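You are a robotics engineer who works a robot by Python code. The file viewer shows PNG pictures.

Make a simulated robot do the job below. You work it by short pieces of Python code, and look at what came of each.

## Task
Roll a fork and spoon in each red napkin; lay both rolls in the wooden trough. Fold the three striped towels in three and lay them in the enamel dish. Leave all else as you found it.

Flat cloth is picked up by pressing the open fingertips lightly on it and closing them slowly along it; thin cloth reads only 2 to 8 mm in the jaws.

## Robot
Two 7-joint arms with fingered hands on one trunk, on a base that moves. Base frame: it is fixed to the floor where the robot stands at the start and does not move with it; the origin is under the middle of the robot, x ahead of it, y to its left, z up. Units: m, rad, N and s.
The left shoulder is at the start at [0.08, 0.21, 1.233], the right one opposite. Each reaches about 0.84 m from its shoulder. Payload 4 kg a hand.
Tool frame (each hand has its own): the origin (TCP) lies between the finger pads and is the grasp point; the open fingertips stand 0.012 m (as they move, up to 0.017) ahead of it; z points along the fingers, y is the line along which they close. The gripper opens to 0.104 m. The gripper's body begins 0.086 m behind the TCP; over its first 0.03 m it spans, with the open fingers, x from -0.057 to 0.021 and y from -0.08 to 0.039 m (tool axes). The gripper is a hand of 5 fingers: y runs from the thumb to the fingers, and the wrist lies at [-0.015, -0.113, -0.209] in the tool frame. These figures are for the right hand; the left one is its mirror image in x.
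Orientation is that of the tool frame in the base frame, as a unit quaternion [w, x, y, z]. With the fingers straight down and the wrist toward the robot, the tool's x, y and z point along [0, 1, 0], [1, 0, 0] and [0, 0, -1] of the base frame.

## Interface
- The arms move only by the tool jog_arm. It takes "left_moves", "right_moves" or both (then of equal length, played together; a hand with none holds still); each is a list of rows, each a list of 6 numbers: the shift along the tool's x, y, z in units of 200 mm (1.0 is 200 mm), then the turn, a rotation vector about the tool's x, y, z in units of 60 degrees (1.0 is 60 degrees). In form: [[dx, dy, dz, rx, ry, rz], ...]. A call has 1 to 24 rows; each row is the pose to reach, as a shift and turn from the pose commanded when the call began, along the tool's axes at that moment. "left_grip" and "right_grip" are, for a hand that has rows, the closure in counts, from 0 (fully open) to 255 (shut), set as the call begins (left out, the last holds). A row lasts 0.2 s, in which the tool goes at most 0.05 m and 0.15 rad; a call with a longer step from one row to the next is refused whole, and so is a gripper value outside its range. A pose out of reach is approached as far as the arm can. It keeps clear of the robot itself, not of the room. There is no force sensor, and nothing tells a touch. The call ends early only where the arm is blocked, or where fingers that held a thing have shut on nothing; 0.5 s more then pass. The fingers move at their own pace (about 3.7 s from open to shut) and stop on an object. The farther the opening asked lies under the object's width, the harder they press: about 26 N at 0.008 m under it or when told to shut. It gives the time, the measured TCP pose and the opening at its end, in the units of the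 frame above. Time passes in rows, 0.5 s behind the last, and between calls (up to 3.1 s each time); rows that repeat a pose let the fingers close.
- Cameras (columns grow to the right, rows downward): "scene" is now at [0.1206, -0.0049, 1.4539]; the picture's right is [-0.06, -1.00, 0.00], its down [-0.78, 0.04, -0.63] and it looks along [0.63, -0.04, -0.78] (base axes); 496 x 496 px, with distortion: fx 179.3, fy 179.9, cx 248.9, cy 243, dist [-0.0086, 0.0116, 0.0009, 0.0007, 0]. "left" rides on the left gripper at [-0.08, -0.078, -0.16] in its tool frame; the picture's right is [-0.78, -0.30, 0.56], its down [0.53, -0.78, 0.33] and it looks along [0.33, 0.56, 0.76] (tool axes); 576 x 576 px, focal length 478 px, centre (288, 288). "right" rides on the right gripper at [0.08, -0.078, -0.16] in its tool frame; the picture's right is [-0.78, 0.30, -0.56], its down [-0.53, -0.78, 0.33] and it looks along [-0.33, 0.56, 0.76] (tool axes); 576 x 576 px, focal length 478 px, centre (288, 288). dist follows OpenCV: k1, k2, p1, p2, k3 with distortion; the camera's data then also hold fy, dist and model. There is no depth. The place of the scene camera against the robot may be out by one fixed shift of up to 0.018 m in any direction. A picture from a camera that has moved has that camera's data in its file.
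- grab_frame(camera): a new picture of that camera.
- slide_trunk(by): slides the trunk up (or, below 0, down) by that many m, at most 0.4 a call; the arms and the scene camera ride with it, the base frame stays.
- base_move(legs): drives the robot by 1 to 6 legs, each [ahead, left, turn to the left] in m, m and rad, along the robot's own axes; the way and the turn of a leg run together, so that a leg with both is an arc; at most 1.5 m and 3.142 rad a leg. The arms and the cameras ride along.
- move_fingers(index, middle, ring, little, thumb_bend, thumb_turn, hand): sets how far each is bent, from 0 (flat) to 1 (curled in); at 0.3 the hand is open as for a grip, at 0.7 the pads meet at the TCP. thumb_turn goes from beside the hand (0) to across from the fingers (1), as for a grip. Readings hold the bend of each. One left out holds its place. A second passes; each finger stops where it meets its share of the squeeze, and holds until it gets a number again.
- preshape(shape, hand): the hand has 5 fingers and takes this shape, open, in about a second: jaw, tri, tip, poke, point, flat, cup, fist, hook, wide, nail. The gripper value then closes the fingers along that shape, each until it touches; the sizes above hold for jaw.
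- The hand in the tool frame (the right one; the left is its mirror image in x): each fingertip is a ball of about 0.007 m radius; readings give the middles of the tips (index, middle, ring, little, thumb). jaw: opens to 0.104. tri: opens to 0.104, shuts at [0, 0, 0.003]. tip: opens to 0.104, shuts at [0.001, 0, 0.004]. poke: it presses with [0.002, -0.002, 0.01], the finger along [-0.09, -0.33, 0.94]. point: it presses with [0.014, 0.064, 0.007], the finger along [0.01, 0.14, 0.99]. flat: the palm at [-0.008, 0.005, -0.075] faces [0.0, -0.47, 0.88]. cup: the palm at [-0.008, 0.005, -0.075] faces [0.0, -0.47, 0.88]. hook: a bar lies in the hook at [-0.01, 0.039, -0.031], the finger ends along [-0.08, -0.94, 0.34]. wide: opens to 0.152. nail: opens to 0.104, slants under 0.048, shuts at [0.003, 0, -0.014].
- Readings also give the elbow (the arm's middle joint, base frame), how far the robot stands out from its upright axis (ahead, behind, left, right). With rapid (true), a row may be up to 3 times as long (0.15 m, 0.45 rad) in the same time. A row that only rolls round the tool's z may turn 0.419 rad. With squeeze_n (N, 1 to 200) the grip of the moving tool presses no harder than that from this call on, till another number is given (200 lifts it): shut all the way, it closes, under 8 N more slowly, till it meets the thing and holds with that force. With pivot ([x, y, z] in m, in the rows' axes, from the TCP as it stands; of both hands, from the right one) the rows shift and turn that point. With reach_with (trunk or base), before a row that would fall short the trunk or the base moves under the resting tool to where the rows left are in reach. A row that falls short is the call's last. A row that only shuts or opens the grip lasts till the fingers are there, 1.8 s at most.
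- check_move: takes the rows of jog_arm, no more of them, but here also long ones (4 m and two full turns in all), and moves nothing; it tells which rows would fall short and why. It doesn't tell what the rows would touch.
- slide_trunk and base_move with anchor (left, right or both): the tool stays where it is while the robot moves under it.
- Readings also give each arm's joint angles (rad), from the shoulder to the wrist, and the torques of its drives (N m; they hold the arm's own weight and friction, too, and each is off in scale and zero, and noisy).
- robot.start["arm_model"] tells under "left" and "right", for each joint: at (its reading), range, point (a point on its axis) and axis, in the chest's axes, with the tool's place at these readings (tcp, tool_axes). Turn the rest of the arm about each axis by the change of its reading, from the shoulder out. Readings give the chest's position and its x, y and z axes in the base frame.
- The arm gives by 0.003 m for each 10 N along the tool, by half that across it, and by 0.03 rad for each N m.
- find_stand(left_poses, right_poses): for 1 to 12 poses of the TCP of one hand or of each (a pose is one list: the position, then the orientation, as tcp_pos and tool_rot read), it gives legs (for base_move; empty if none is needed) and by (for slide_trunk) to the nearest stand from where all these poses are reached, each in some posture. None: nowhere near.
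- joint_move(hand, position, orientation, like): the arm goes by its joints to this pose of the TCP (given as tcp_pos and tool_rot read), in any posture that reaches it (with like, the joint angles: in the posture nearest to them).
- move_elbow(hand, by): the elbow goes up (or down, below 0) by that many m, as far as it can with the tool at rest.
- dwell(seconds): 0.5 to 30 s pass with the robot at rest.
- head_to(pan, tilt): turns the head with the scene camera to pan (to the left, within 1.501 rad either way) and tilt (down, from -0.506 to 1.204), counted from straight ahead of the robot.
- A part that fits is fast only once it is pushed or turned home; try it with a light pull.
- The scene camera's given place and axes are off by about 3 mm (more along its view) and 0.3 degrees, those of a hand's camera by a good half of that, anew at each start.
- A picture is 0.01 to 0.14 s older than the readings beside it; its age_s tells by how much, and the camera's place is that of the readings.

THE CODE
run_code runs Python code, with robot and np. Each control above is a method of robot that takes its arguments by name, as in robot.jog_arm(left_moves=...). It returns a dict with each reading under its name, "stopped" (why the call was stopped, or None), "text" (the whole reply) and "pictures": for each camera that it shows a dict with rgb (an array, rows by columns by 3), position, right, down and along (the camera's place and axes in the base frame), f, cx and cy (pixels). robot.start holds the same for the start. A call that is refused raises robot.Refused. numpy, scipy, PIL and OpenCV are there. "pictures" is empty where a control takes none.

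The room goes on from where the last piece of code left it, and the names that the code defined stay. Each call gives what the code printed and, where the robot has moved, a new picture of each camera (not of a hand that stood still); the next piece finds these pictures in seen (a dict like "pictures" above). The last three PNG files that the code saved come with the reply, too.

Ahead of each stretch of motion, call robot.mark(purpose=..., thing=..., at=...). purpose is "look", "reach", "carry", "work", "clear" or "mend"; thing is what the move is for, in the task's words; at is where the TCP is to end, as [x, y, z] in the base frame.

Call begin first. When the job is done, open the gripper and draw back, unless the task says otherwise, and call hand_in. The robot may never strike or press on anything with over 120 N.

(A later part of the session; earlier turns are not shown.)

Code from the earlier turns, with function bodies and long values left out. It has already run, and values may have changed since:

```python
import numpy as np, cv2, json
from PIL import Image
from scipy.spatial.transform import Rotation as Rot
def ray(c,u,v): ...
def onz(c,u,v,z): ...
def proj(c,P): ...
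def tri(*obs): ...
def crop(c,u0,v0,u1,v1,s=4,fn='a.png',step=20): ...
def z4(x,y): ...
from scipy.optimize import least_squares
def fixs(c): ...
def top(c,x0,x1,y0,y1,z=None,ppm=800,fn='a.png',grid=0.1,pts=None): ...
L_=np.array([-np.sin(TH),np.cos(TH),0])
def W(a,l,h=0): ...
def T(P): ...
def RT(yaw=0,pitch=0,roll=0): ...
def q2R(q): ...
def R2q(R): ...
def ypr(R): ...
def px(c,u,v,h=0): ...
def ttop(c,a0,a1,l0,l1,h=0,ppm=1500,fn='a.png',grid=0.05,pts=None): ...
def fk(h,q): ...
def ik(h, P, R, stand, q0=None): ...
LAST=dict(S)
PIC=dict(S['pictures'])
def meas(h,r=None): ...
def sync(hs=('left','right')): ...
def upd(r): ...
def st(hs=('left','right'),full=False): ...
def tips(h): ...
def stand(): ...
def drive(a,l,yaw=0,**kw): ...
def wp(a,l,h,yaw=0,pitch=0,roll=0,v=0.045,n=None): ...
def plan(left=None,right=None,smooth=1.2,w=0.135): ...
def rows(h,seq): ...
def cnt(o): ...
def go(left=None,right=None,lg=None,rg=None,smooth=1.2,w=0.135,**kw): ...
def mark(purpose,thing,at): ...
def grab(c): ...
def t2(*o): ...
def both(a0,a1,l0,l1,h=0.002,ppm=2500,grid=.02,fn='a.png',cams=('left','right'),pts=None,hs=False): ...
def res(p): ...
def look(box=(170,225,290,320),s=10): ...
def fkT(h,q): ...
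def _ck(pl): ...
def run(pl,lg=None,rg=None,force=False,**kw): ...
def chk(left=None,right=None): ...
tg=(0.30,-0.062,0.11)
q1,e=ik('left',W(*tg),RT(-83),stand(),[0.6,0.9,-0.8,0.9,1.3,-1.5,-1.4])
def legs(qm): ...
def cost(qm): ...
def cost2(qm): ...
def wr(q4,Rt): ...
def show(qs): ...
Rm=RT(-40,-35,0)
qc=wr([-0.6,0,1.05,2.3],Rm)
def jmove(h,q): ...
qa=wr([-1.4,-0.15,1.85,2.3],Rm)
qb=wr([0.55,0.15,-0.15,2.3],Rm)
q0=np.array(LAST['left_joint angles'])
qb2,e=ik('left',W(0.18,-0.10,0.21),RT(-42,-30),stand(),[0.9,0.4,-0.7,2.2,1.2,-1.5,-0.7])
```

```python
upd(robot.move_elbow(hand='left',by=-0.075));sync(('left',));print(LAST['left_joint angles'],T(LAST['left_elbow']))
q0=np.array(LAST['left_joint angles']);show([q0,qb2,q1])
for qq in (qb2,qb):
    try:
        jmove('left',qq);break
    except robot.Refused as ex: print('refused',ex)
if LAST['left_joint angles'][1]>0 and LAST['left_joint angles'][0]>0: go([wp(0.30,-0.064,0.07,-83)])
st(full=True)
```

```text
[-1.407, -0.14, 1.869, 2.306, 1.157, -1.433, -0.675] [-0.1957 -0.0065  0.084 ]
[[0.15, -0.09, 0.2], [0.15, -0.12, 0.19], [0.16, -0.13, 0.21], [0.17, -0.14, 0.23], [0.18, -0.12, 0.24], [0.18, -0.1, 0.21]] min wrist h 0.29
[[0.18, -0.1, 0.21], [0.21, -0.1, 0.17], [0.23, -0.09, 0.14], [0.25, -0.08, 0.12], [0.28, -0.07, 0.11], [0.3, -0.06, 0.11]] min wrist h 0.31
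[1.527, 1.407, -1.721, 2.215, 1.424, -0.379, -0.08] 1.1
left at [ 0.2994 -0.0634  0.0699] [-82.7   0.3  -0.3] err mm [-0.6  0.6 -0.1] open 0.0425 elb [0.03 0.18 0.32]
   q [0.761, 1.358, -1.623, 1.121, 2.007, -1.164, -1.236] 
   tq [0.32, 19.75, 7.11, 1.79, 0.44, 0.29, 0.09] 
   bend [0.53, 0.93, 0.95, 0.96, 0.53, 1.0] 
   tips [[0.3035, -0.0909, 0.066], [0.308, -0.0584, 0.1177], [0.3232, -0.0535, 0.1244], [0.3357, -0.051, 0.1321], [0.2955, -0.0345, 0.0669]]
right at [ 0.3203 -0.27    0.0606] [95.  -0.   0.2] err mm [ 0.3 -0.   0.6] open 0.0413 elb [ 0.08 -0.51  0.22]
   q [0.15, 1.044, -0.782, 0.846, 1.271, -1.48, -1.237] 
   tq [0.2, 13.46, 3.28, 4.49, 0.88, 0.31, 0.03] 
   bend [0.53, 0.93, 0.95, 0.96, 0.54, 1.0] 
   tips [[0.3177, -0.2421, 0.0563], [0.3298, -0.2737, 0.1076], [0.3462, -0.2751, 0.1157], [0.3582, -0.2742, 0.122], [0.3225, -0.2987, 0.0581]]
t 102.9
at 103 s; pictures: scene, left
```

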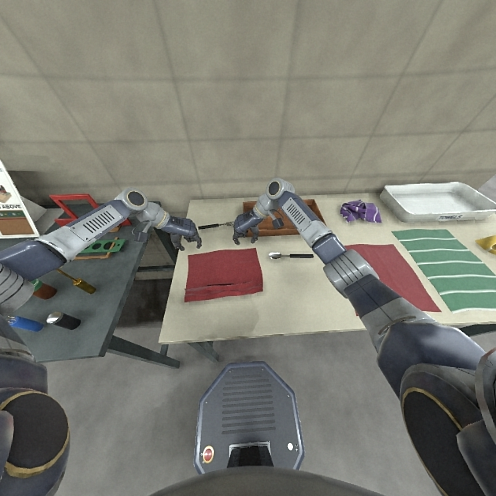

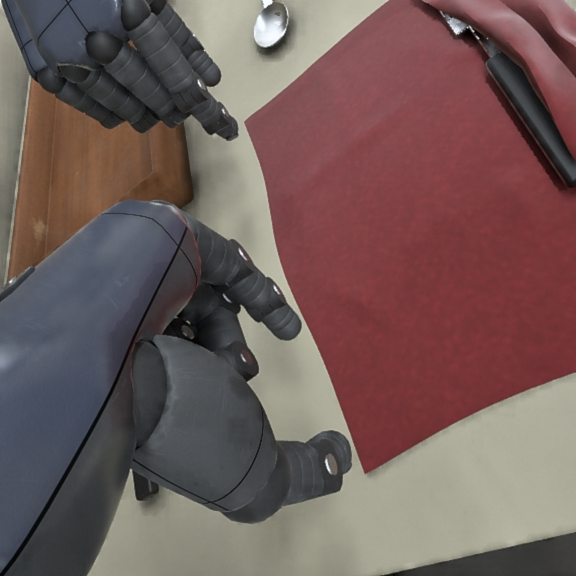

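```python
both(0.14,.38,-.36,0,h=.001,ppm=2200,hs=False,pts=[tips(h)[i] for h in('left','right') for i in(0,4)])
print(px(PIC['left'],366,474,.001),px(PIC['left'],245,122,.001),px(PIC['right'],196,505,.001),px(PIC['right'],344,131,.001))
```

```text
[ 0.3125 -0.0322  0.001 ] [ 0.3341 -0.3115  0.001 ] [ 0.336  -0.3149  0.001 ] [ 0.3129 -0.0328  0.001 ]
at 103 s; pictures: a.png
```

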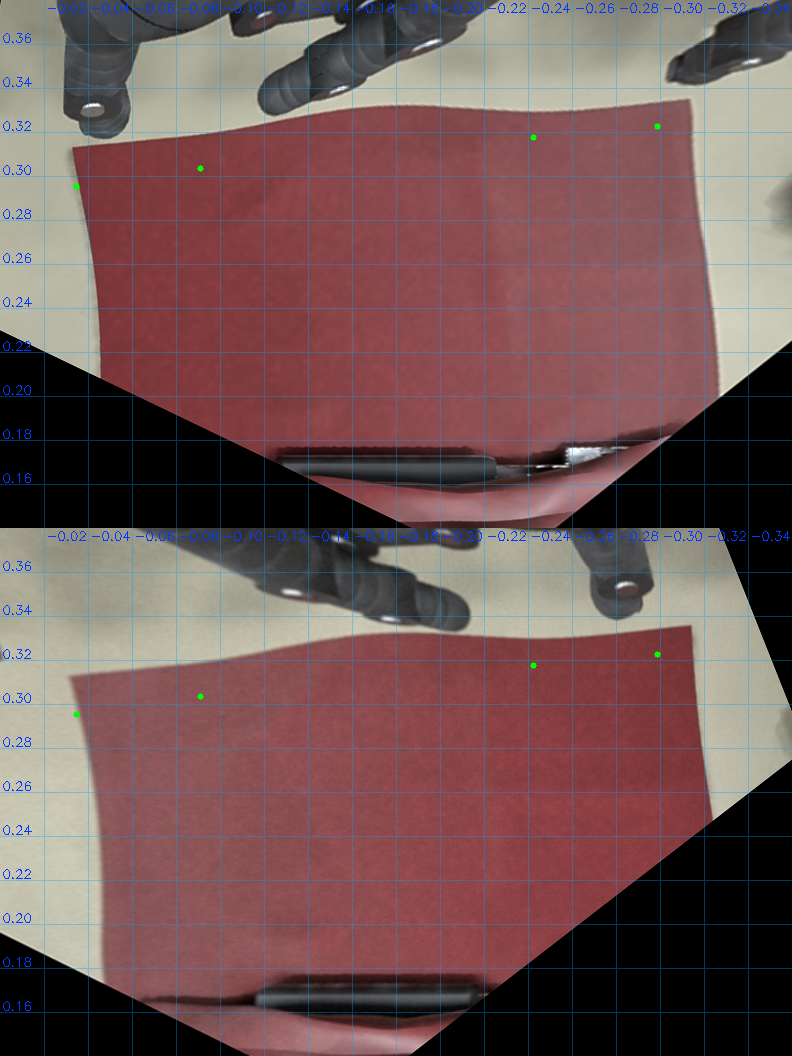

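```python
mark('reach','red napkin',(0.309,-0.071,0.009))
go([wp(0.309,-0.071,0.028,-83,-1,v=.02),wp(0.309,-0.071,0.0085,-83,-1,v=.008)],[wp(0.3238,-0.277,0.028,95,-1,v=.02),wp(0.3238,-0.277,0.0085,95,-1,v=.008)]);st()
mark('work','red napkin',(0.311,-0.088,0.009))
go([wp(0.311,-0.088,0.0085,-83,-1,n=8)],[wp(0.3223,-0.260,0.0085,95,-1,n=8)],0,0,squeeze_n=15);st(full=True)
def zoom2(fn='b.png',box=(170,250,430,510),s=3):
    u0,v0,u1,v1=box
    ims=[grab('left')['rgb'][v0:v1,u0:u1],grab('right')['rgb'][v0:v1,576-u1:576-u0]]
    Image.fromarray(np.hstack([np.array(Image.fromarray(i).resize(((u1-u0)*s,(v1-v0)*s),Image.BICUBIC)) for i in ims])).save(fn)
zoom2()
```

```text
left at [ 0.3088 -0.0699  0.0112] [-82.9  -0.5  -0.1] err mm [-0.2  1.1  2.7] open 0.0428 elb [0.04 0.16 0.29]
right at [ 0.3243 -0.2768  0.0114] [94.9 -1.   0.1] err mm [0.5 0.2 2.9] open 0.0415 elb [ 0.07 -0.51  0.21]
t 104.6
left at [ 0.3107 -0.0864  0.0101] [-82.9  -0.7  -0.1] err mm [-0.3  1.6  1.6] open 0.0 elb [0.04 0.15 0.28]
   q [0.66, 1.236, -1.63, 0.974, 1.977, -1.096, -1.328] 
   tq [-0.48, 16.93, 4.92, 2.77, 0.3, 0.26, 0.0] 
   bend [0.71, 0.98, 1.0, 1.0, 0.7, 1.0] 
   tips [[0.3089, -0.0917, 0.007], [0.32, -0.0855, 0.0652], [0.3346, -0.0777, 0.0757], [0.3467, -0.0751, 0.0802], [0.3212, -0.0884, 0.0095]]
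right at [ 0.323  -0.2607  0.0114] [94.9 -1.   0.1] err mm [ 0.7 -0.7  2.9] open 0.0 elb [ 0.07 -0.5   0.21]
   q [0.096, 0.998, -0.763, 0.714, 1.265, -1.386, -1.351] 
   tq [-0.81, 10.97, 1.63, 3.88, 0.56, 0.28, 0.01] 
   bend [0.7, 1.0, 1.0, 1.0, 0.7, 1.0] 
   tips [[0.3199, -0.2569, 0.0071], [0.332, -0.2629, 0.07], [0.3489, -0.264, 0.0775], [0.3601, -0.2632, 0.0818], [0.3267, -0.2645, 0.0066]]
t 109.7
at 111 s; pictures: scene, right, left, b.png
```

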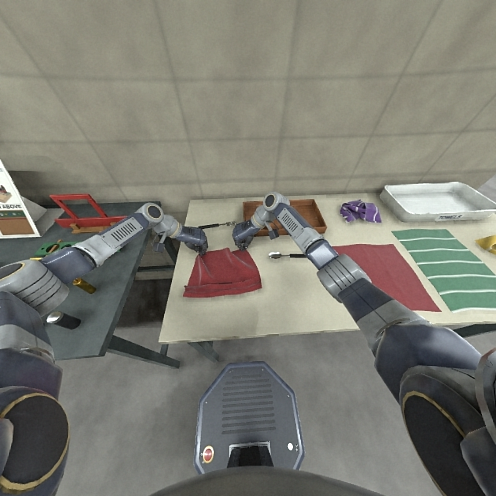

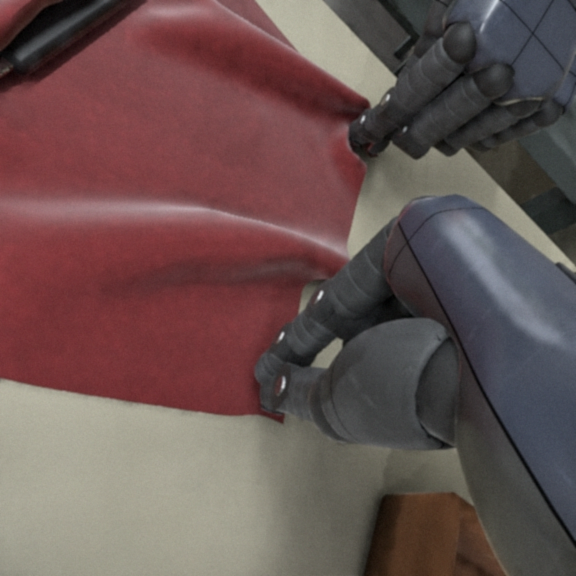

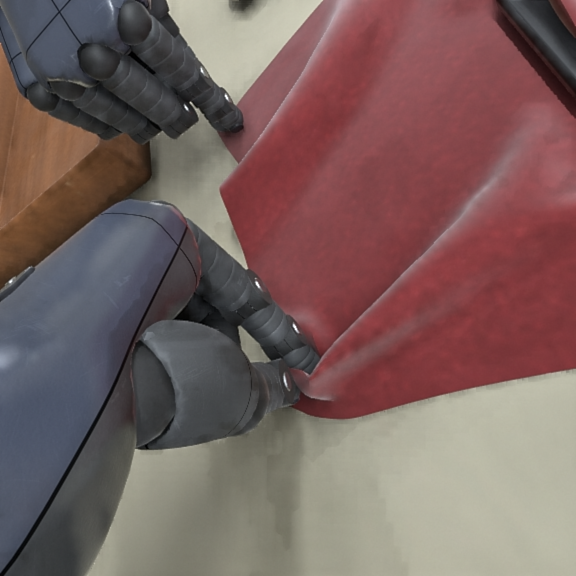

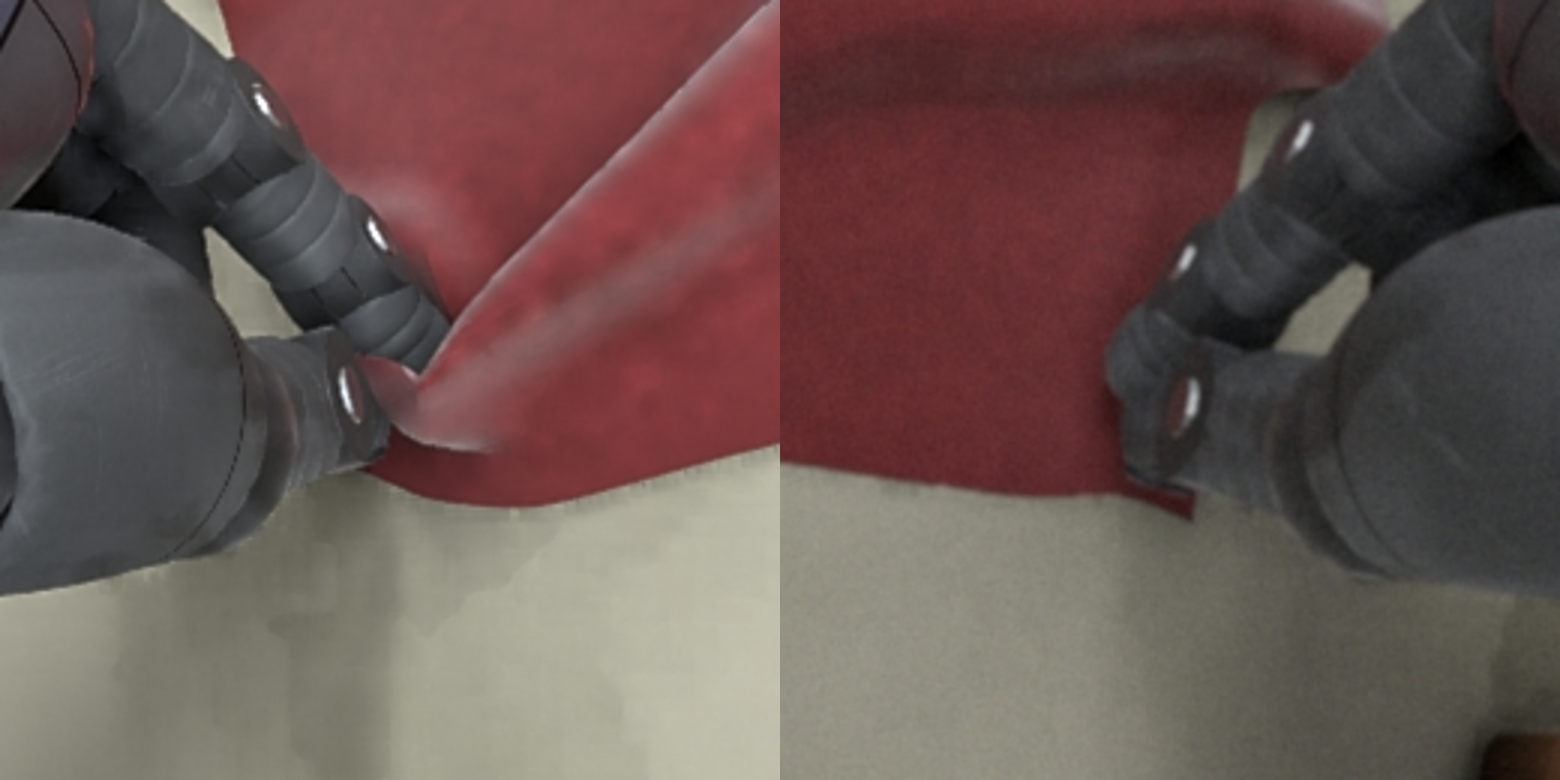

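```python
mark('mend','red napkin',(0.3238,-0.277,0.009))
go(right=[wp(0.3238,-0.277,0.0092,95,-1,n=8)],rg=0.044);st(('right',),full=True)
ttop(grab('right'),0.2,.38,-.36,-.1,h=.001,ppm=3000,grid=.02,fn='a.png',pts=[tips('right')[i] for i in(0,4)])
```

```text
right at [ 0.3245 -0.276   0.0119] [95.  -1.   0.1] err mm [0.7 1.  2.7] open 0.0442 elb [ 0.07 -0.5   0.21]
   q [0.127, 0.995, -0.759, 0.721, 1.264, -1.407, -1.372] 
   tq [0.44, 11.68, 1.6, 2.85, 0.24, -0.03, -0.05] 
   bend [0.52, 0.93, 0.95, 0.96, 0.54, 1.0] 
   tips [[0.3225, -0.2474, 0.008], [0.3334, -0.2806, 0.0594], [0.3495, -0.281, 0.0668], [0.3618, -0.2812, 0.0739], [0.3274, -0.3057, 0.0081]]
t 115.5
at 115 s; pictures: scene, right, a.png
```

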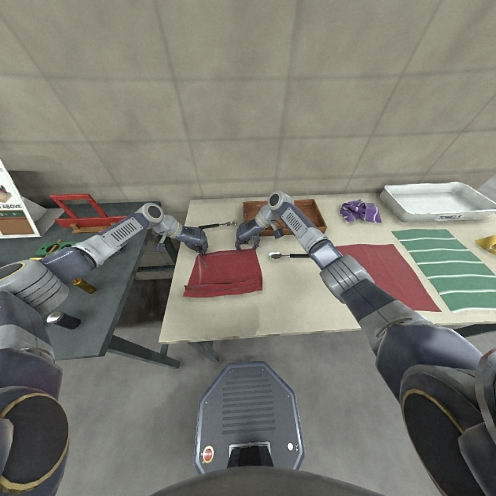

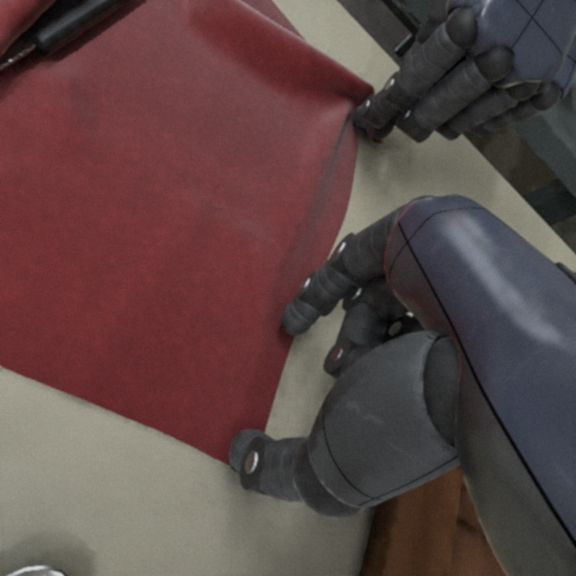

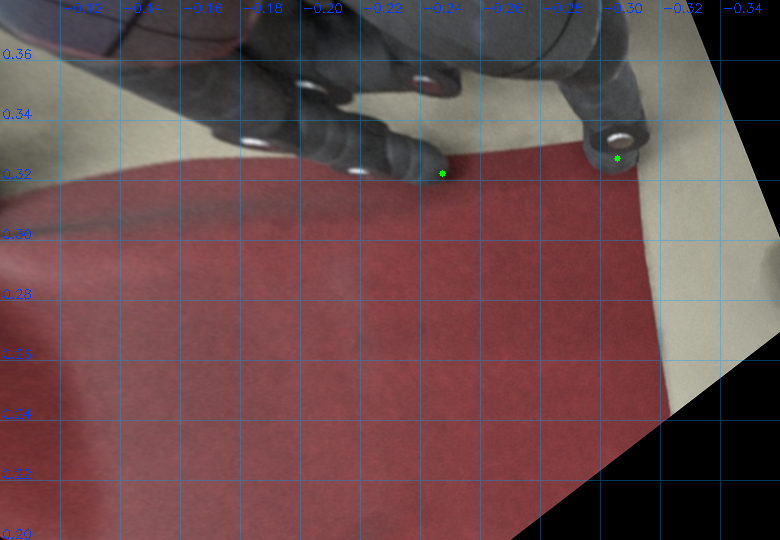

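```python
mark('mend','red napkin',(0.321,-0.26,0.008))
go(right=[wp(0.3215,-0.277,0.0078,98,1,n=2)]);st(('right',),full=True)
go(right=[wp(0.3195,-0.259,0.0078,98,1,n=8)],rg=0.0004,squeeze_n=12);st(('right',),full=True)
zoom2()
```

```text
right at [ 0.3223 -0.276   0.0111] [98.1  0.8 -0.2] err mm [0.8 1.  3.3] open 0.046 elb [ 0.07 -0.5   0.21]
   q [0.11, 1.012, -0.773, 0.703, 1.255, -1.429, -1.405] 
   tq [-0.17, 10.72, 1.49, 3.08, 0.25, -0.28, -0.06] 
   bend [0.53, 0.93, 0.95, 0.96, 0.52, 0.99] 
   tips [[0.3184, -0.2473, 0.0065], [0.3309, -0.2786, 0.0588], [0.3469, -0.2779, 0.0664], [0.3591, -0.2772, 0.0736], [0.3255, -0.3078, 0.0083]]
t 116.7
right at [ 0.3199 -0.2604  0.0109] [98.1  0.9  0. ] err mm [ 0.4 -1.4  3.1] open 0.0008 elb [ 0.07 -0.49  0.21]
   q [0.073, 1.018, -0.77, 0.695, 1.25, -1.414, -1.382] 
   tq [-1.15, 10.54, 1.39, 3.98, 0.46, 0.26, 0.0] 
   bend [0.67, 1.0, 1.0, 1.0, 0.7, 1.0] 
   tips [[0.3173, -0.2511, 0.0064], [0.3273, -0.2603, 0.069], [0.3455, -0.2604, 0.076], [0.3572, -0.2595, 0.0817], [0.3189, -0.2593, 0.0096]]
t 120.9
at 121 s; pictures: scene, right, b.png
```

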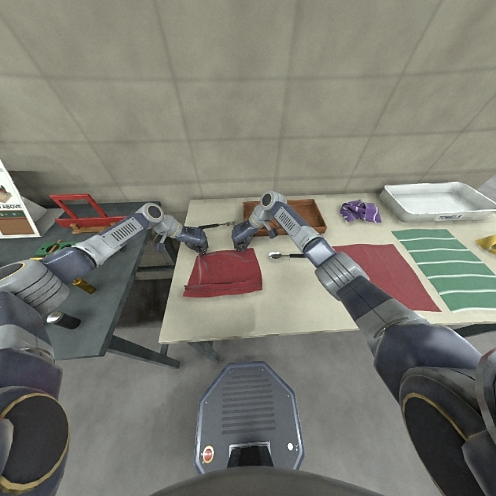

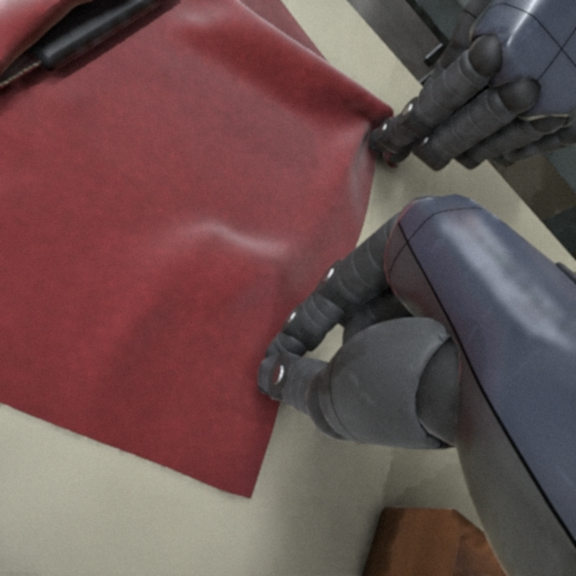

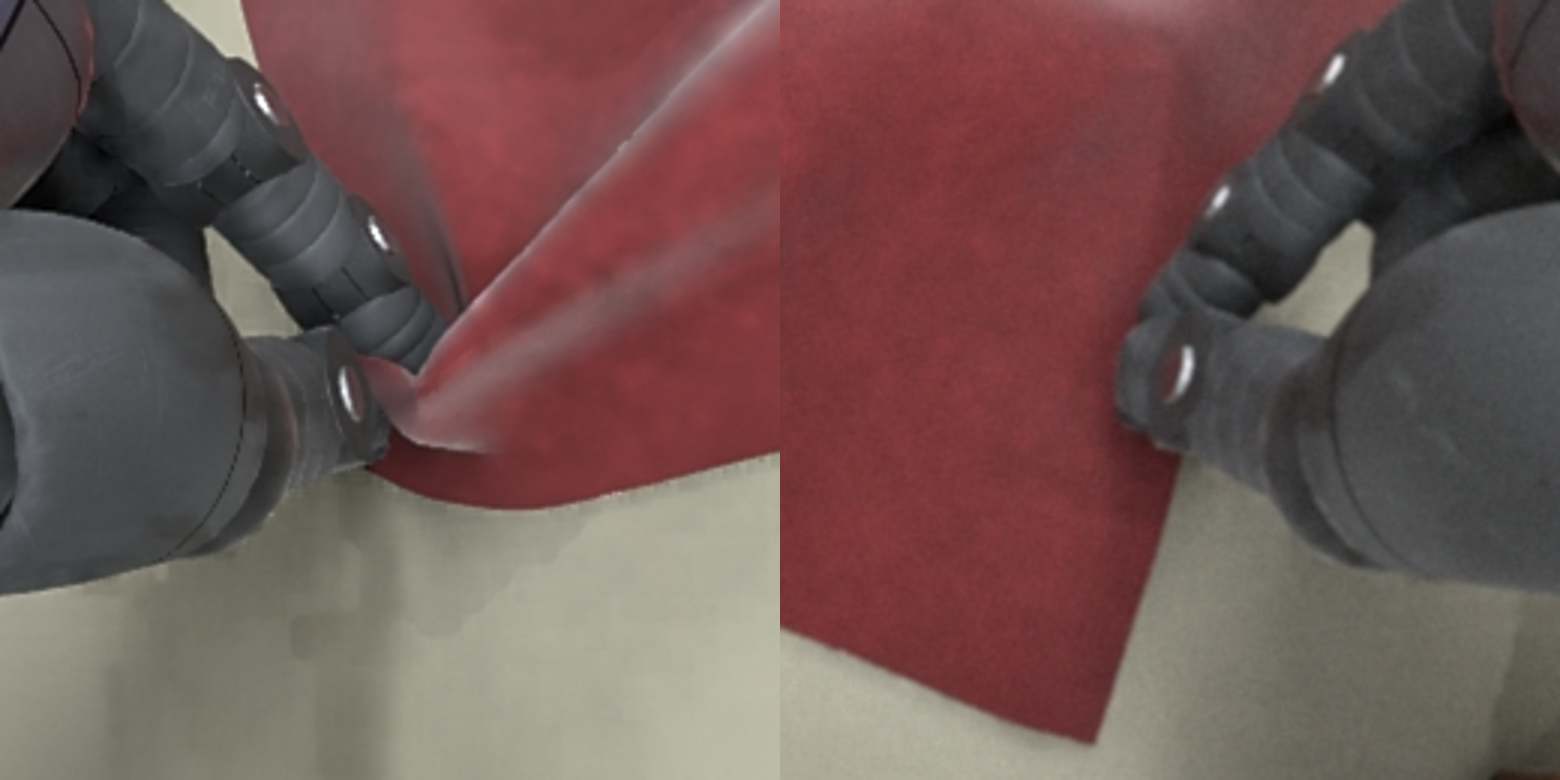

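```python
mark('mend','red napkin',(0.322,-0.276,0.02))
go([wp(0.311,-0.09,0.02,-83,0,v=.008),wp(0.311,-0.105,0.025,-83,0,n=7)],[wp(0.3195,-0.26,0.02,97,0,v=.008),wp(0.322,-0.276,0.022,95,-0.7,n=7)]) if False else None
go([wp(0.311,-0.09,0.022,-83,0,v=.008)],[wp(0.3195,-0.26,0.022,97,0,v=.008)])
go([wp(0.311,-0.102,0.026,-83,0,n=9)],[wp(0.322,-0.276,0.022,95,-0.7,n=9)],rg=0.054);st(full=True)
both(0.14,.38,-.36,0,h=.001,ppm=2200,hs=False,pts=[tips(h)[i] for h in('left','right') for i in(0,4)])
```

```text
left at [ 0.3105 -0.1011  0.0254] [-82.9   0.   -0.2] err mm [-0.5  0.9 -0.6] open 0.0 elb [0.05 0.15 0.3 ]
   q [0.644, 1.278, -1.646, 1.023, 1.979, -1.082, -1.257] 
   tq [0.4, 19.39, 6.8, 2.32, 0.47, 0.33, 0.15] 
   bend [0.71, 0.98, 1.0, 1.0, 0.7, 1.0] 
   tips [[0.308, -0.1069, 0.0219], [0.3199, -0.1008, 0.0805], [0.3346, -0.0932, 0.091], [0.3467, -0.0906, 0.0955], [0.3209, -0.103, 0.0248]]
right at [ 0.3223 -0.2755  0.0224] [95.2 -0.8  0. ] err mm [0.3 0.5 0.4] open 0.054 elb [ 0.07 -0.51  0.21]
   q [0.145, 1.002, -0.785, 0.768, 1.276, -1.422, -1.337] 
   tq [0.08, 13.52, 2.71, 4.65, 0.84, 0.22, -0.01] 
   bend [0.49, 0.93, 0.95, 0.96, 0.49, 1.0] 
   tips [[0.3188, -0.2418, 0.019], [0.3312, -0.2796, 0.0688], [0.3472, -0.2804, 0.0782], [0.359, -0.2805, 0.0844], [0.3251, -0.3105, 0.019]]
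t 124.7
at 125 s; pictures: scene, right, left, a.png
```

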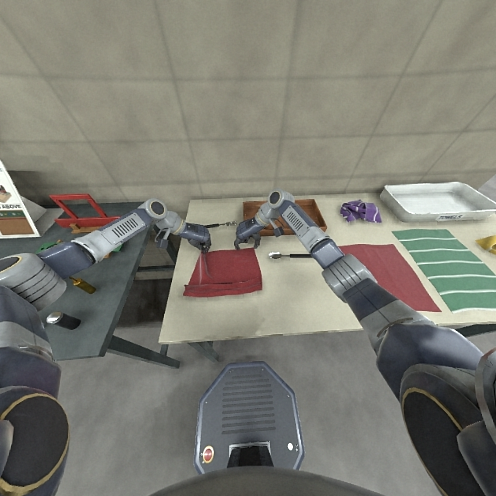

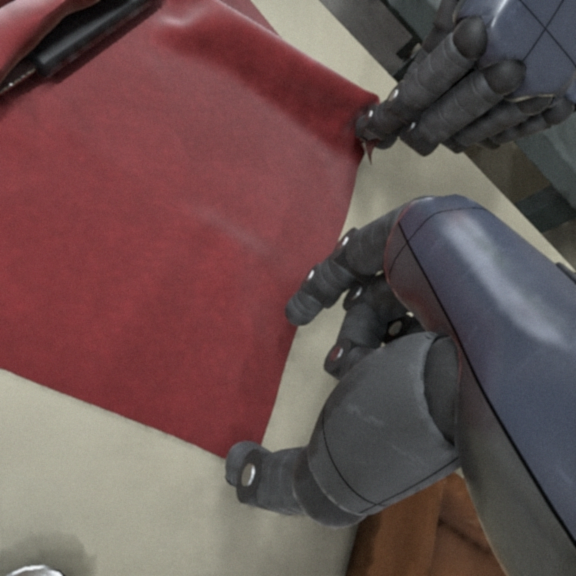

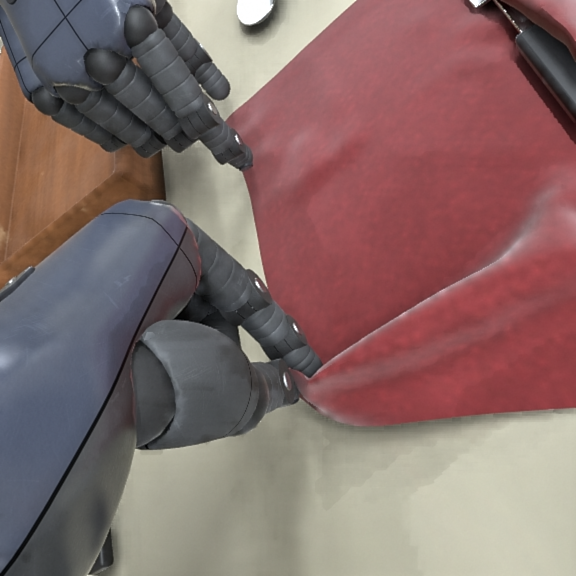

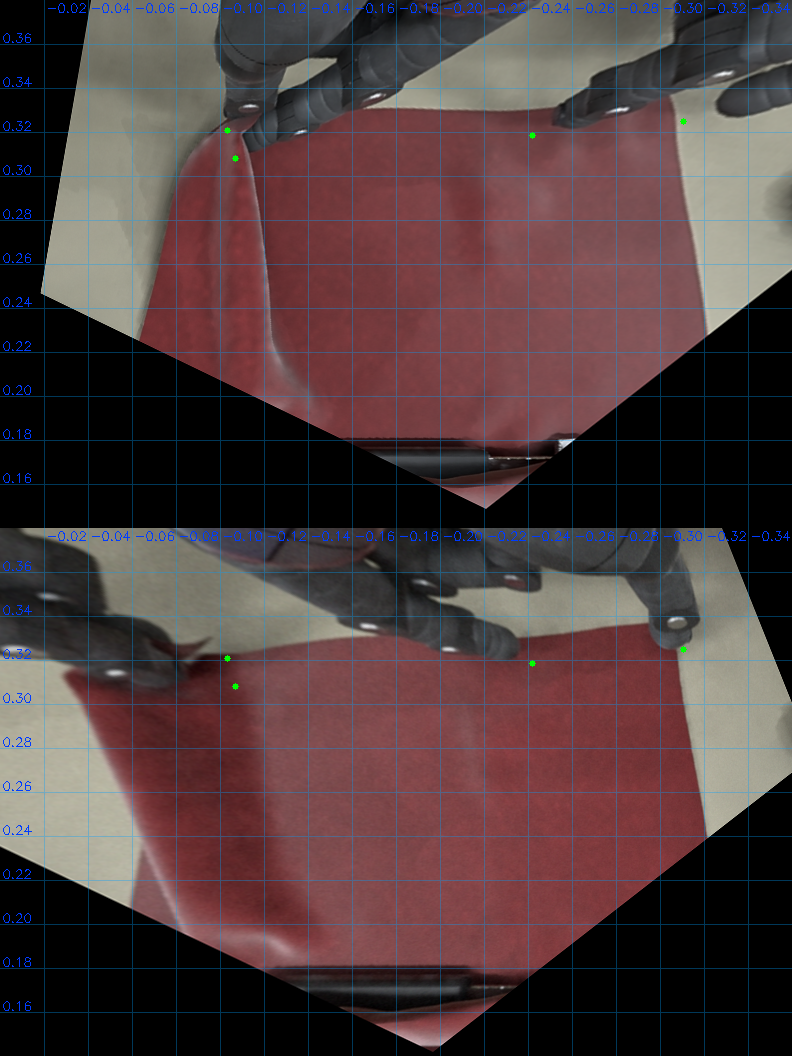

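```python
mark('mend','red napkin',(0.323,-0.264,0.007))
go(right=[wp(0.323,-0.264,0.018,95,-0.8,v=.012),wp(0.323,-0.264,0.007,95,-0.8,v=.006)]);st(('right',),full=True)
go(right=[wp(0.323,-0.264,0.007,95,-0.8,n=9)],rg=0,squeeze_n=10);st(('right',),full=True)
zoom2()
```

```text
right at [ 0.3231 -0.264   0.0111] [95.2 -0.6 -0.1] err mm [ 0.1 -0.   4.1] open 0.0537 elb [ 0.07 -0.5   0.21]
   q [0.105, 1.002, -0.78, 0.717, 1.272, -1.386, -1.354] 
   tq [-0.32, 11.37, 1.56, 3.08, 0.24, 0.44, -0.18] 
   bend [0.49, 0.93, 0.95, 0.96, 0.49, 1.0] 
   tips [[0.3197, -0.2304, 0.0075], [0.332, -0.2679, 0.0576], [0.3479, -0.2687, 0.067], [0.3597, -0.2687, 0.0732], [0.3259, -0.299, 0.0079]]
t 125.9
right at [ 0.3239 -0.2636  0.0116] [95.2 -0.7 -0.2] err mm [0.9 0.4 4.6] open 0.0 elb [ 0.07 -0.5   0.21]
   q [0.105, 1.004, -0.778, 0.717, 1.272, -1.386, -1.354] 
   tq [-0.36, 10.35, 1.15, 3.13, 0.21, 0.15, -0.06] 
   bend [0.7, 1.0, 1.0, 1.0, 0.69, 1.0] 
   tips [[0.3217, -0.2606, 0.0074], [0.3317, -0.2659, 0.071], [0.3485, -0.2669, 0.0763], [0.361, -0.2677, 0.0818], [0.325, -0.2742, 0.0089]]
t 131.1
at 131 s; pictures: scene, right, b.png
```

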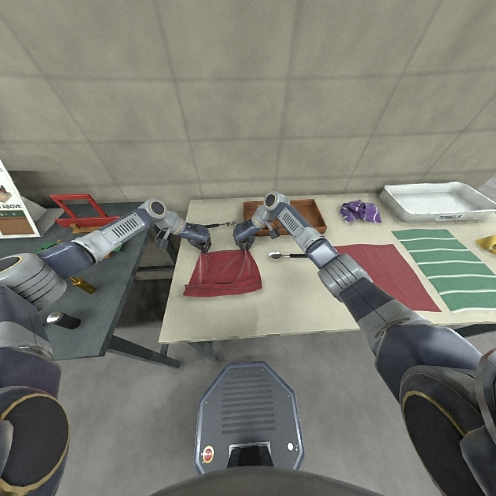

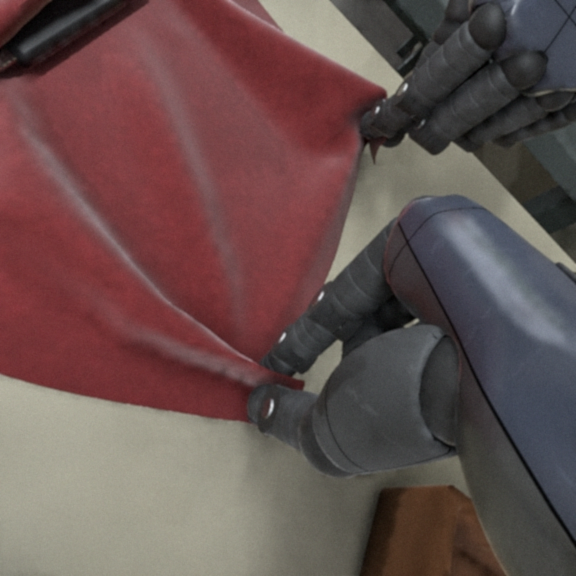

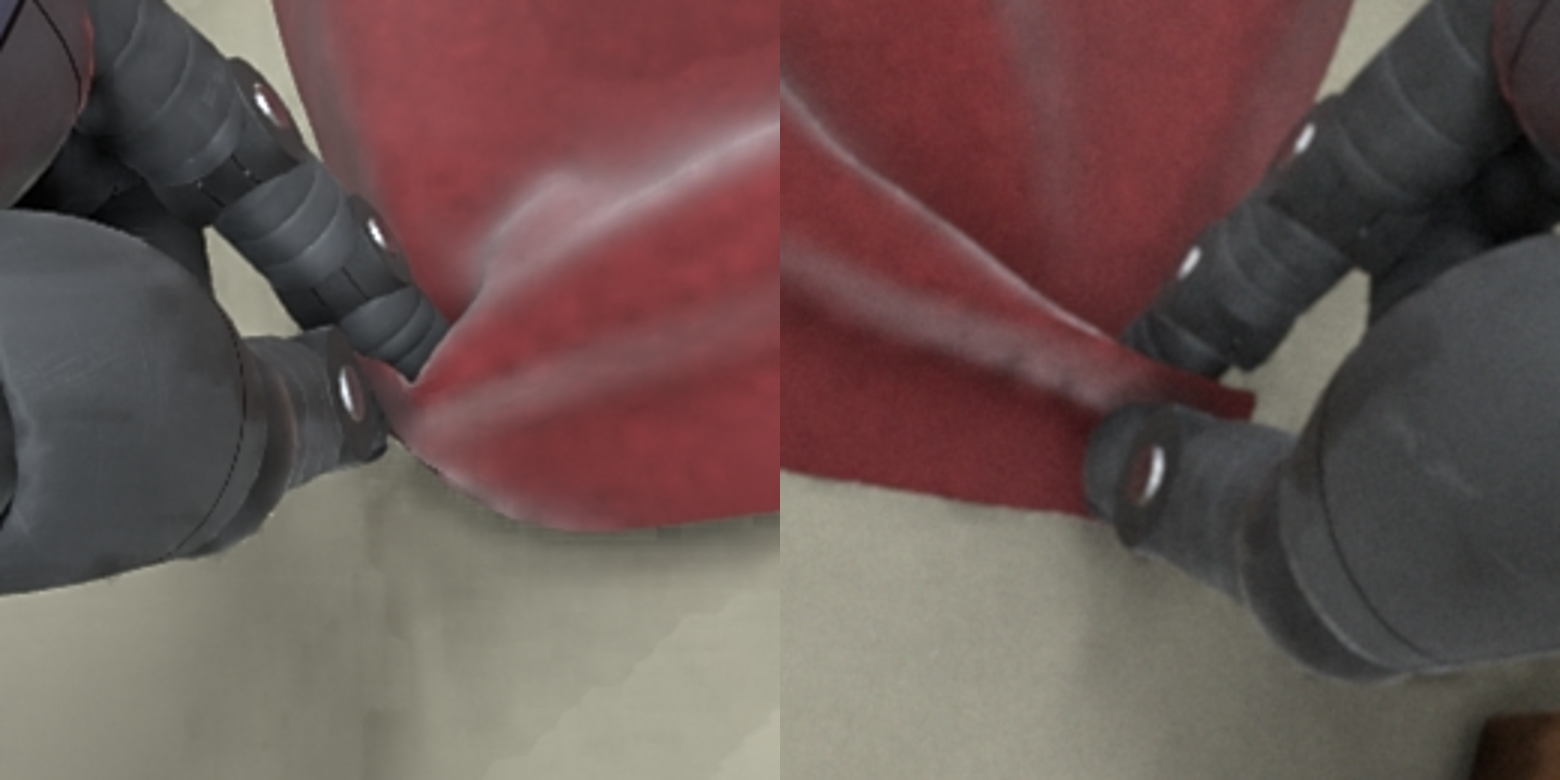

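```python
def wl(a,l,h,yaw,lean=0,pitch=0,v=0.03,n=None):
    return dict(p=W(a,l,h),R=Rot.from_rotvec(L_*np.radians(lean))*RT(yaw,pitch),v=v,n=n)
def arc(c,r,ths,h0=0.008): return [(c+r*np.cos(np.radians(t)),h0+r*np.sin(np.radians(t))) for t in ths]
ths=[12,35,60,85,105]
lw=[wl(a,-0.104,h,-85,-0.12*t,v=.02) for (a,h),t in zip(arc(0.172,0.137,ths),ths)]
rw=[wl(a,-0.264,h,93,-0.12*t,v=.02) for (a,h),t in zip(arc(0.182,0.14,ths),ths)]
chk(lw+[wl(0.045,-0.106,0.015,-88,-20)],rw+[wl(0.055,-0.266,0.015,92,-20)])
mark('work','red napkin',(0.14,-0.264,0.143))
go(lw,rw);st(full=True);look((160,225,290,345),9)
```

```text
20 rows: every row is in reach
left at [ 0.1365 -0.1032  0.1401] [-84.9  -0.7  12.5] err mm [-0.1  0.8 -0.2] open 0.0 elb [-0.09  0.25  0.37]
   q [1.22, 1.527, -1.689, 2.077, 1.761, -0.848, -0.81] 
   tq [0.26, 12.21, 6.19, 1.36, 0.17, 0.82, 0.12] 
   bend [0.71, 0.98, 1.0, 1.0, 0.7, 1.0] 
   tips [[0.1347, -0.109, 0.1361], [0.1335, -0.1037, 0.1959], [0.1458, -0.0966, 0.2095], [0.1567, -0.0945, 0.2166], [0.1467, -0.1055, 0.1417]]
right at [ 0.1464 -0.2639  0.1442] [ 93.2   0.5 -12.1] err mm [0.6 0.1 1. ] open 0.0 elb [-0.01 -0.55  0.15]
   q [0.442, 0.717, -0.909, 1.948, 1.04, -1.665, -0.702] 
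   tq [-0.23, 8.28, 3.2, 3.23, 0.43, 0.79, 0.05] 
   bend [0.7, 1.0, 1.0, 1.0, 0.69, 1.0] 
   tips [[0.1452, -0.2609, 0.1397], [0.1417, -0.266, 0.2039], [0.1569, -0.2676, 0.2126], [0.168, -0.2687, 0.2206], [0.1476, -0.2746, 0.1418]]
t 134.8
at 135 s; pictures: scene, right, left, c.png
```

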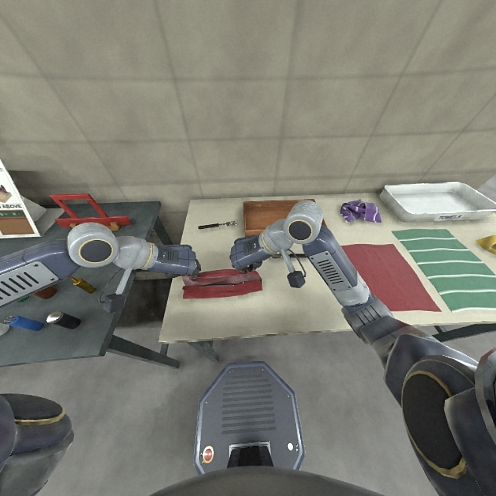

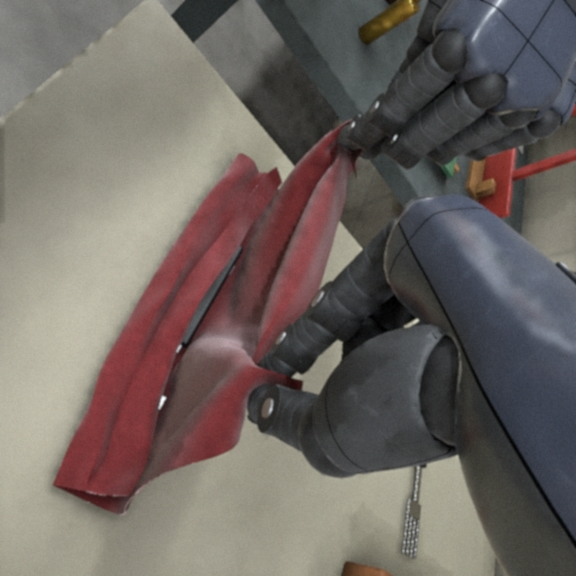

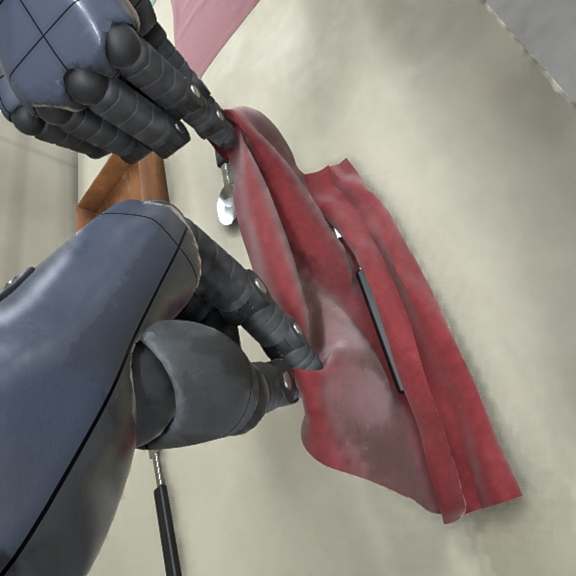

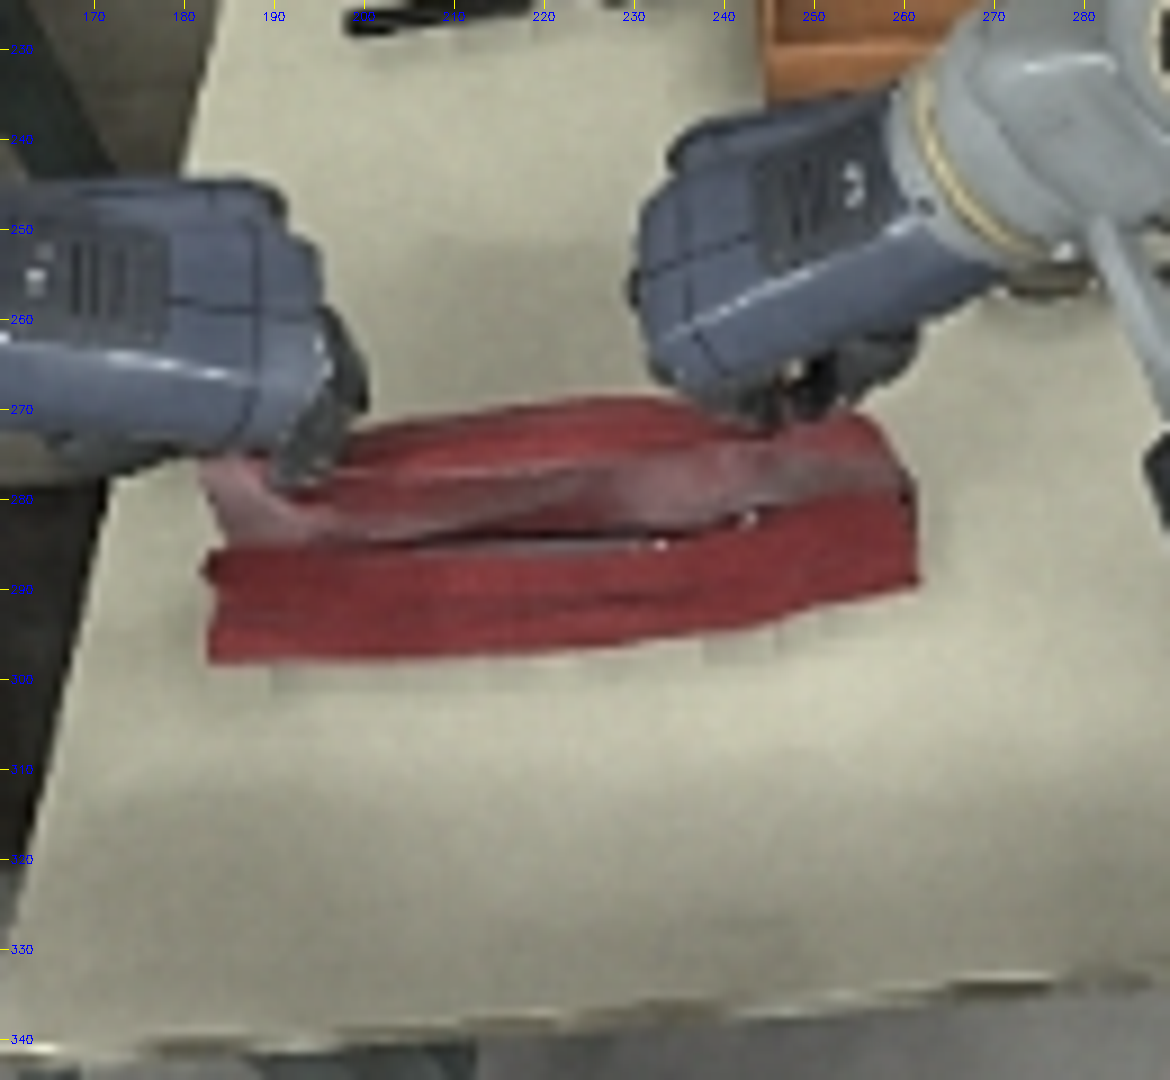

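```python
ths=[125,145,162]
lw=[wl(a,-0.106,h,-87,-0.15*t,v=.02) for (a,h),t in zip(arc(0.168,0.137,ths),ths)]+[wl(0.042,-0.107,0.02,-88,-27,v=.012)]
rw=[wl(a,-0.268,h,92,-0.15*t,v=.02) for (a,h),t in zip(arc(0.178,0.14,ths),ths)]+[wl(0.05,-0.269,0.02,92,-27,v=.012)]
mark('work','red napkin',(0.05,-0.269,0.02))
go(lw,rw);st(full=True);look((160,235,290,345),9)
```

```text
left at [ 0.041  -0.1059  0.0196] [-87.9  -0.7  26.9] err mm [-1.   1.1 -0.4] open 0.0 elb [-0.21  0.24  0.29]
   q [1.669, 1.208, -2.419, 2.274, 0.834, -0.476, -0.866] 
   tq [-0.33, 9.33, 4.16, 7.11, 0.12, 0.85, 0.09] 
   bend [0.71, 0.98, 1.0, 1.0, 0.7, 1.0] 
   tips [[0.04, -0.1115, 0.0151], [0.0244, -0.1068, 0.0729], [0.0332, -0.1005, 0.0893], [0.0421, -0.099, 0.0989], [0.0504, -0.1087, 0.0237]]
right at [ 0.0494 -0.2689  0.0208] [ 92.    1.  -26.8] err mm [-0.6  0.1  0.8] open 0.0 elb [-0.32 -0.39  0.13]
   q [0.508, -0.501, -0.717, 2.218, 0.302, -1.377, -1.689] 
   tq [0.06, -2.18, -1.77, 5.86, 0.73, 0.44, 0.09] 
   bend [0.7, 1.0, 1.0, 1.0, 0.69, 1.0] 
   tips [[0.0495, -0.2659, 0.0161], [0.0296, -0.271, 0.0774], [0.0421, -0.2728, 0.0896], [0.0507, -0.2741, 0.1002], [0.051, -0.2796, 0.0187]]
t 138.1
at 138 s; pictures: scene, right, left, c.png
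```

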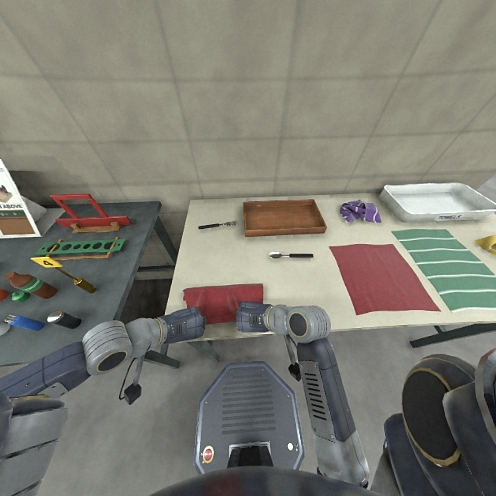

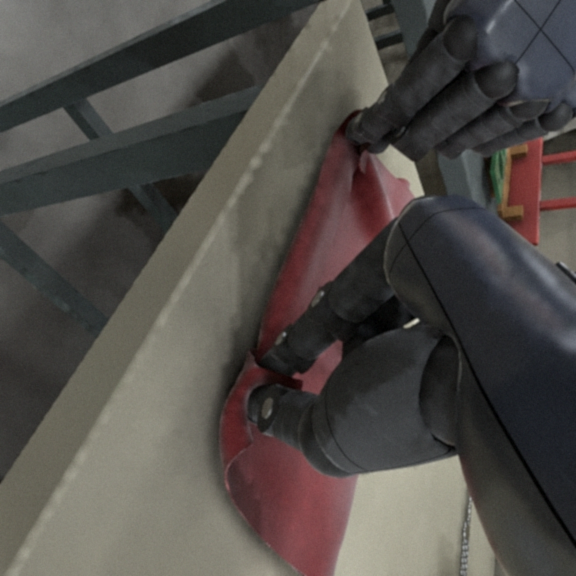

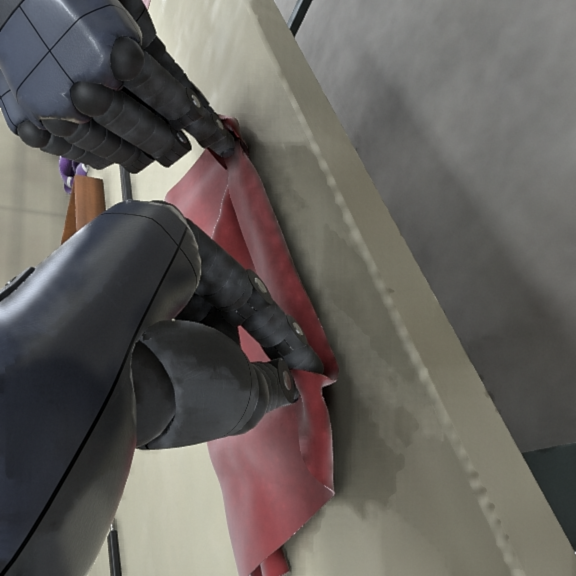

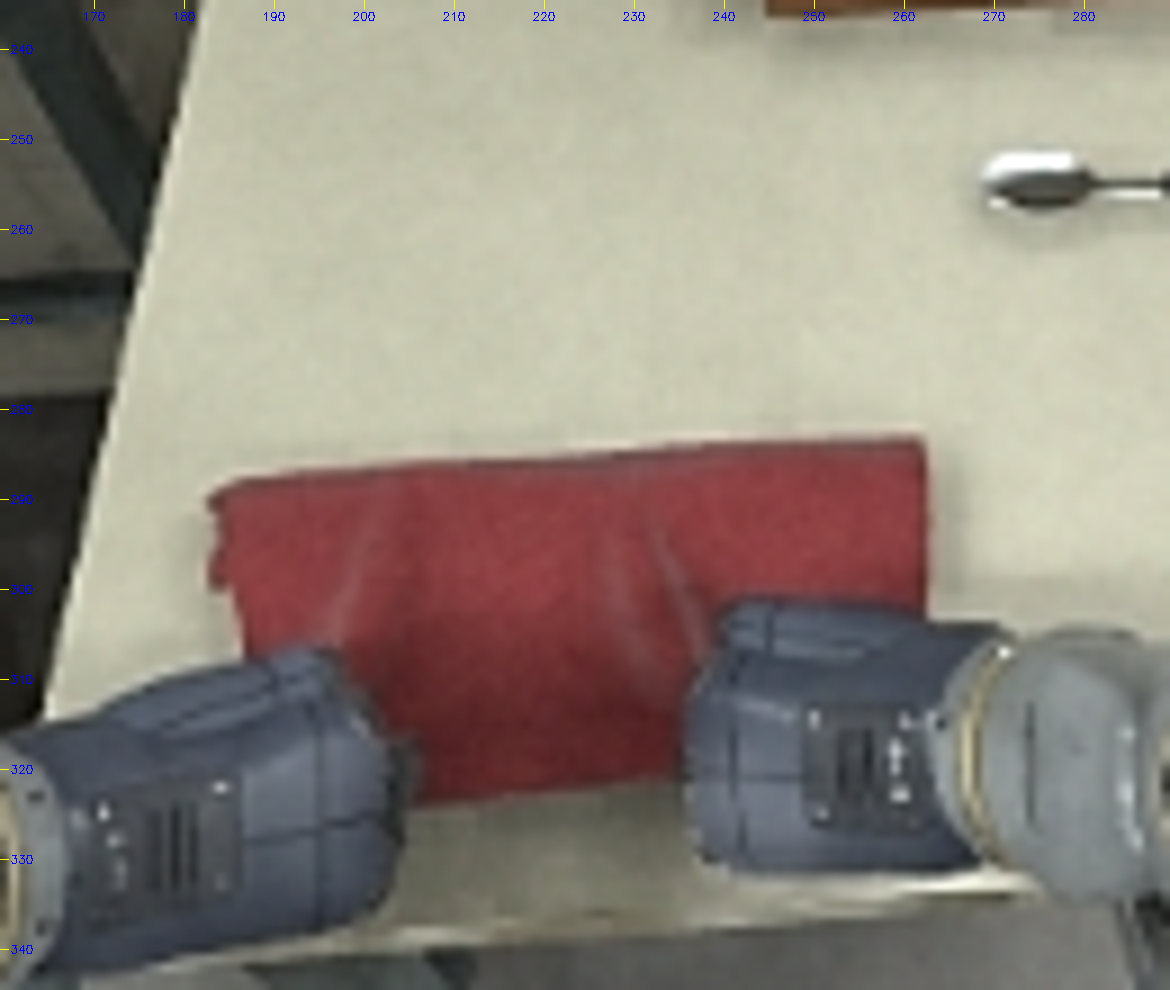

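```python
mark('clear','red napkin',(0.14,-0.315,0.06))
lw=[wl(0.04,-0.085,0.018,-88,-25,n=7),wl(0.05,-0.08,0.05,-80,-15,v=.02),wp(0.10,-0.07,0.07,-35),wp(0.14,-0.068,0.06,2)]
rw=[wl(0.048,-0.292,0.018,92,-25,n=7),wl(0.06,-0.297,0.05,84,-15,v=.02),wp(0.115,-0.31,0.07,40),wp(0.155,-0.315,0.06,2)]
go(lw,rw,0.07,0.07);st(full=True);look((160,235,290,345),9)
both(0.0,.22,-.38,0,h=.012,ppm=2500,hs=False,pts=[tips(h)[i] for h in('left','right') for i in(0,4)])
```

```text
left at [ 0.14   -0.0671  0.0602] [2.2 0.1 0.1] err mm [0.  0.9 0.2] open 0.071 elb [-0.14  0.17  0.17]
   q [1.34, 0.782, -1.864, 2.241, 0.265, -1.456, 0.897] 
   tq [0.27, 7.74, 4.13, 5.94, -0.39, 0.6, -0.02] 
   bend [0.43, 0.93, 0.95, 0.96, 0.43, 1.0] 
   tips [[0.1819, -0.0655, 0.0563], [0.1354, -0.0574, 0.1086], [0.1317, -0.0426, 0.1166], [0.1299, -0.0306, 0.1225], [0.0978, -0.0685, 0.0572]]
right at [ 0.156  -0.3155  0.0614] [ 1.9  0.1 -0.1] err mm [ 1.  -0.5  1.4] open 0.072 elb [-0.13 -0.5   0.09]
   q [0.445, 0.216, -1.073, 2.077, -0.176, -1.644, 0.574] 
   tq [-0.21, 4.46, 0.9, 5.02, -0.38, 0.66, 0.02] 
   bend [0.43, 0.93, 0.95, 0.96, 0.42, 1.0] 
   tips [[0.1975, -0.3148, 0.057], [0.1526, -0.3235, 0.1083], [0.1502, -0.3414, 0.1162], [0.1493, -0.3524, 0.123], [0.1118, -0.3175, 0.0582]]
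t 142.8
at 143 s; pictures: scene, right, left, c.png, a.png
```

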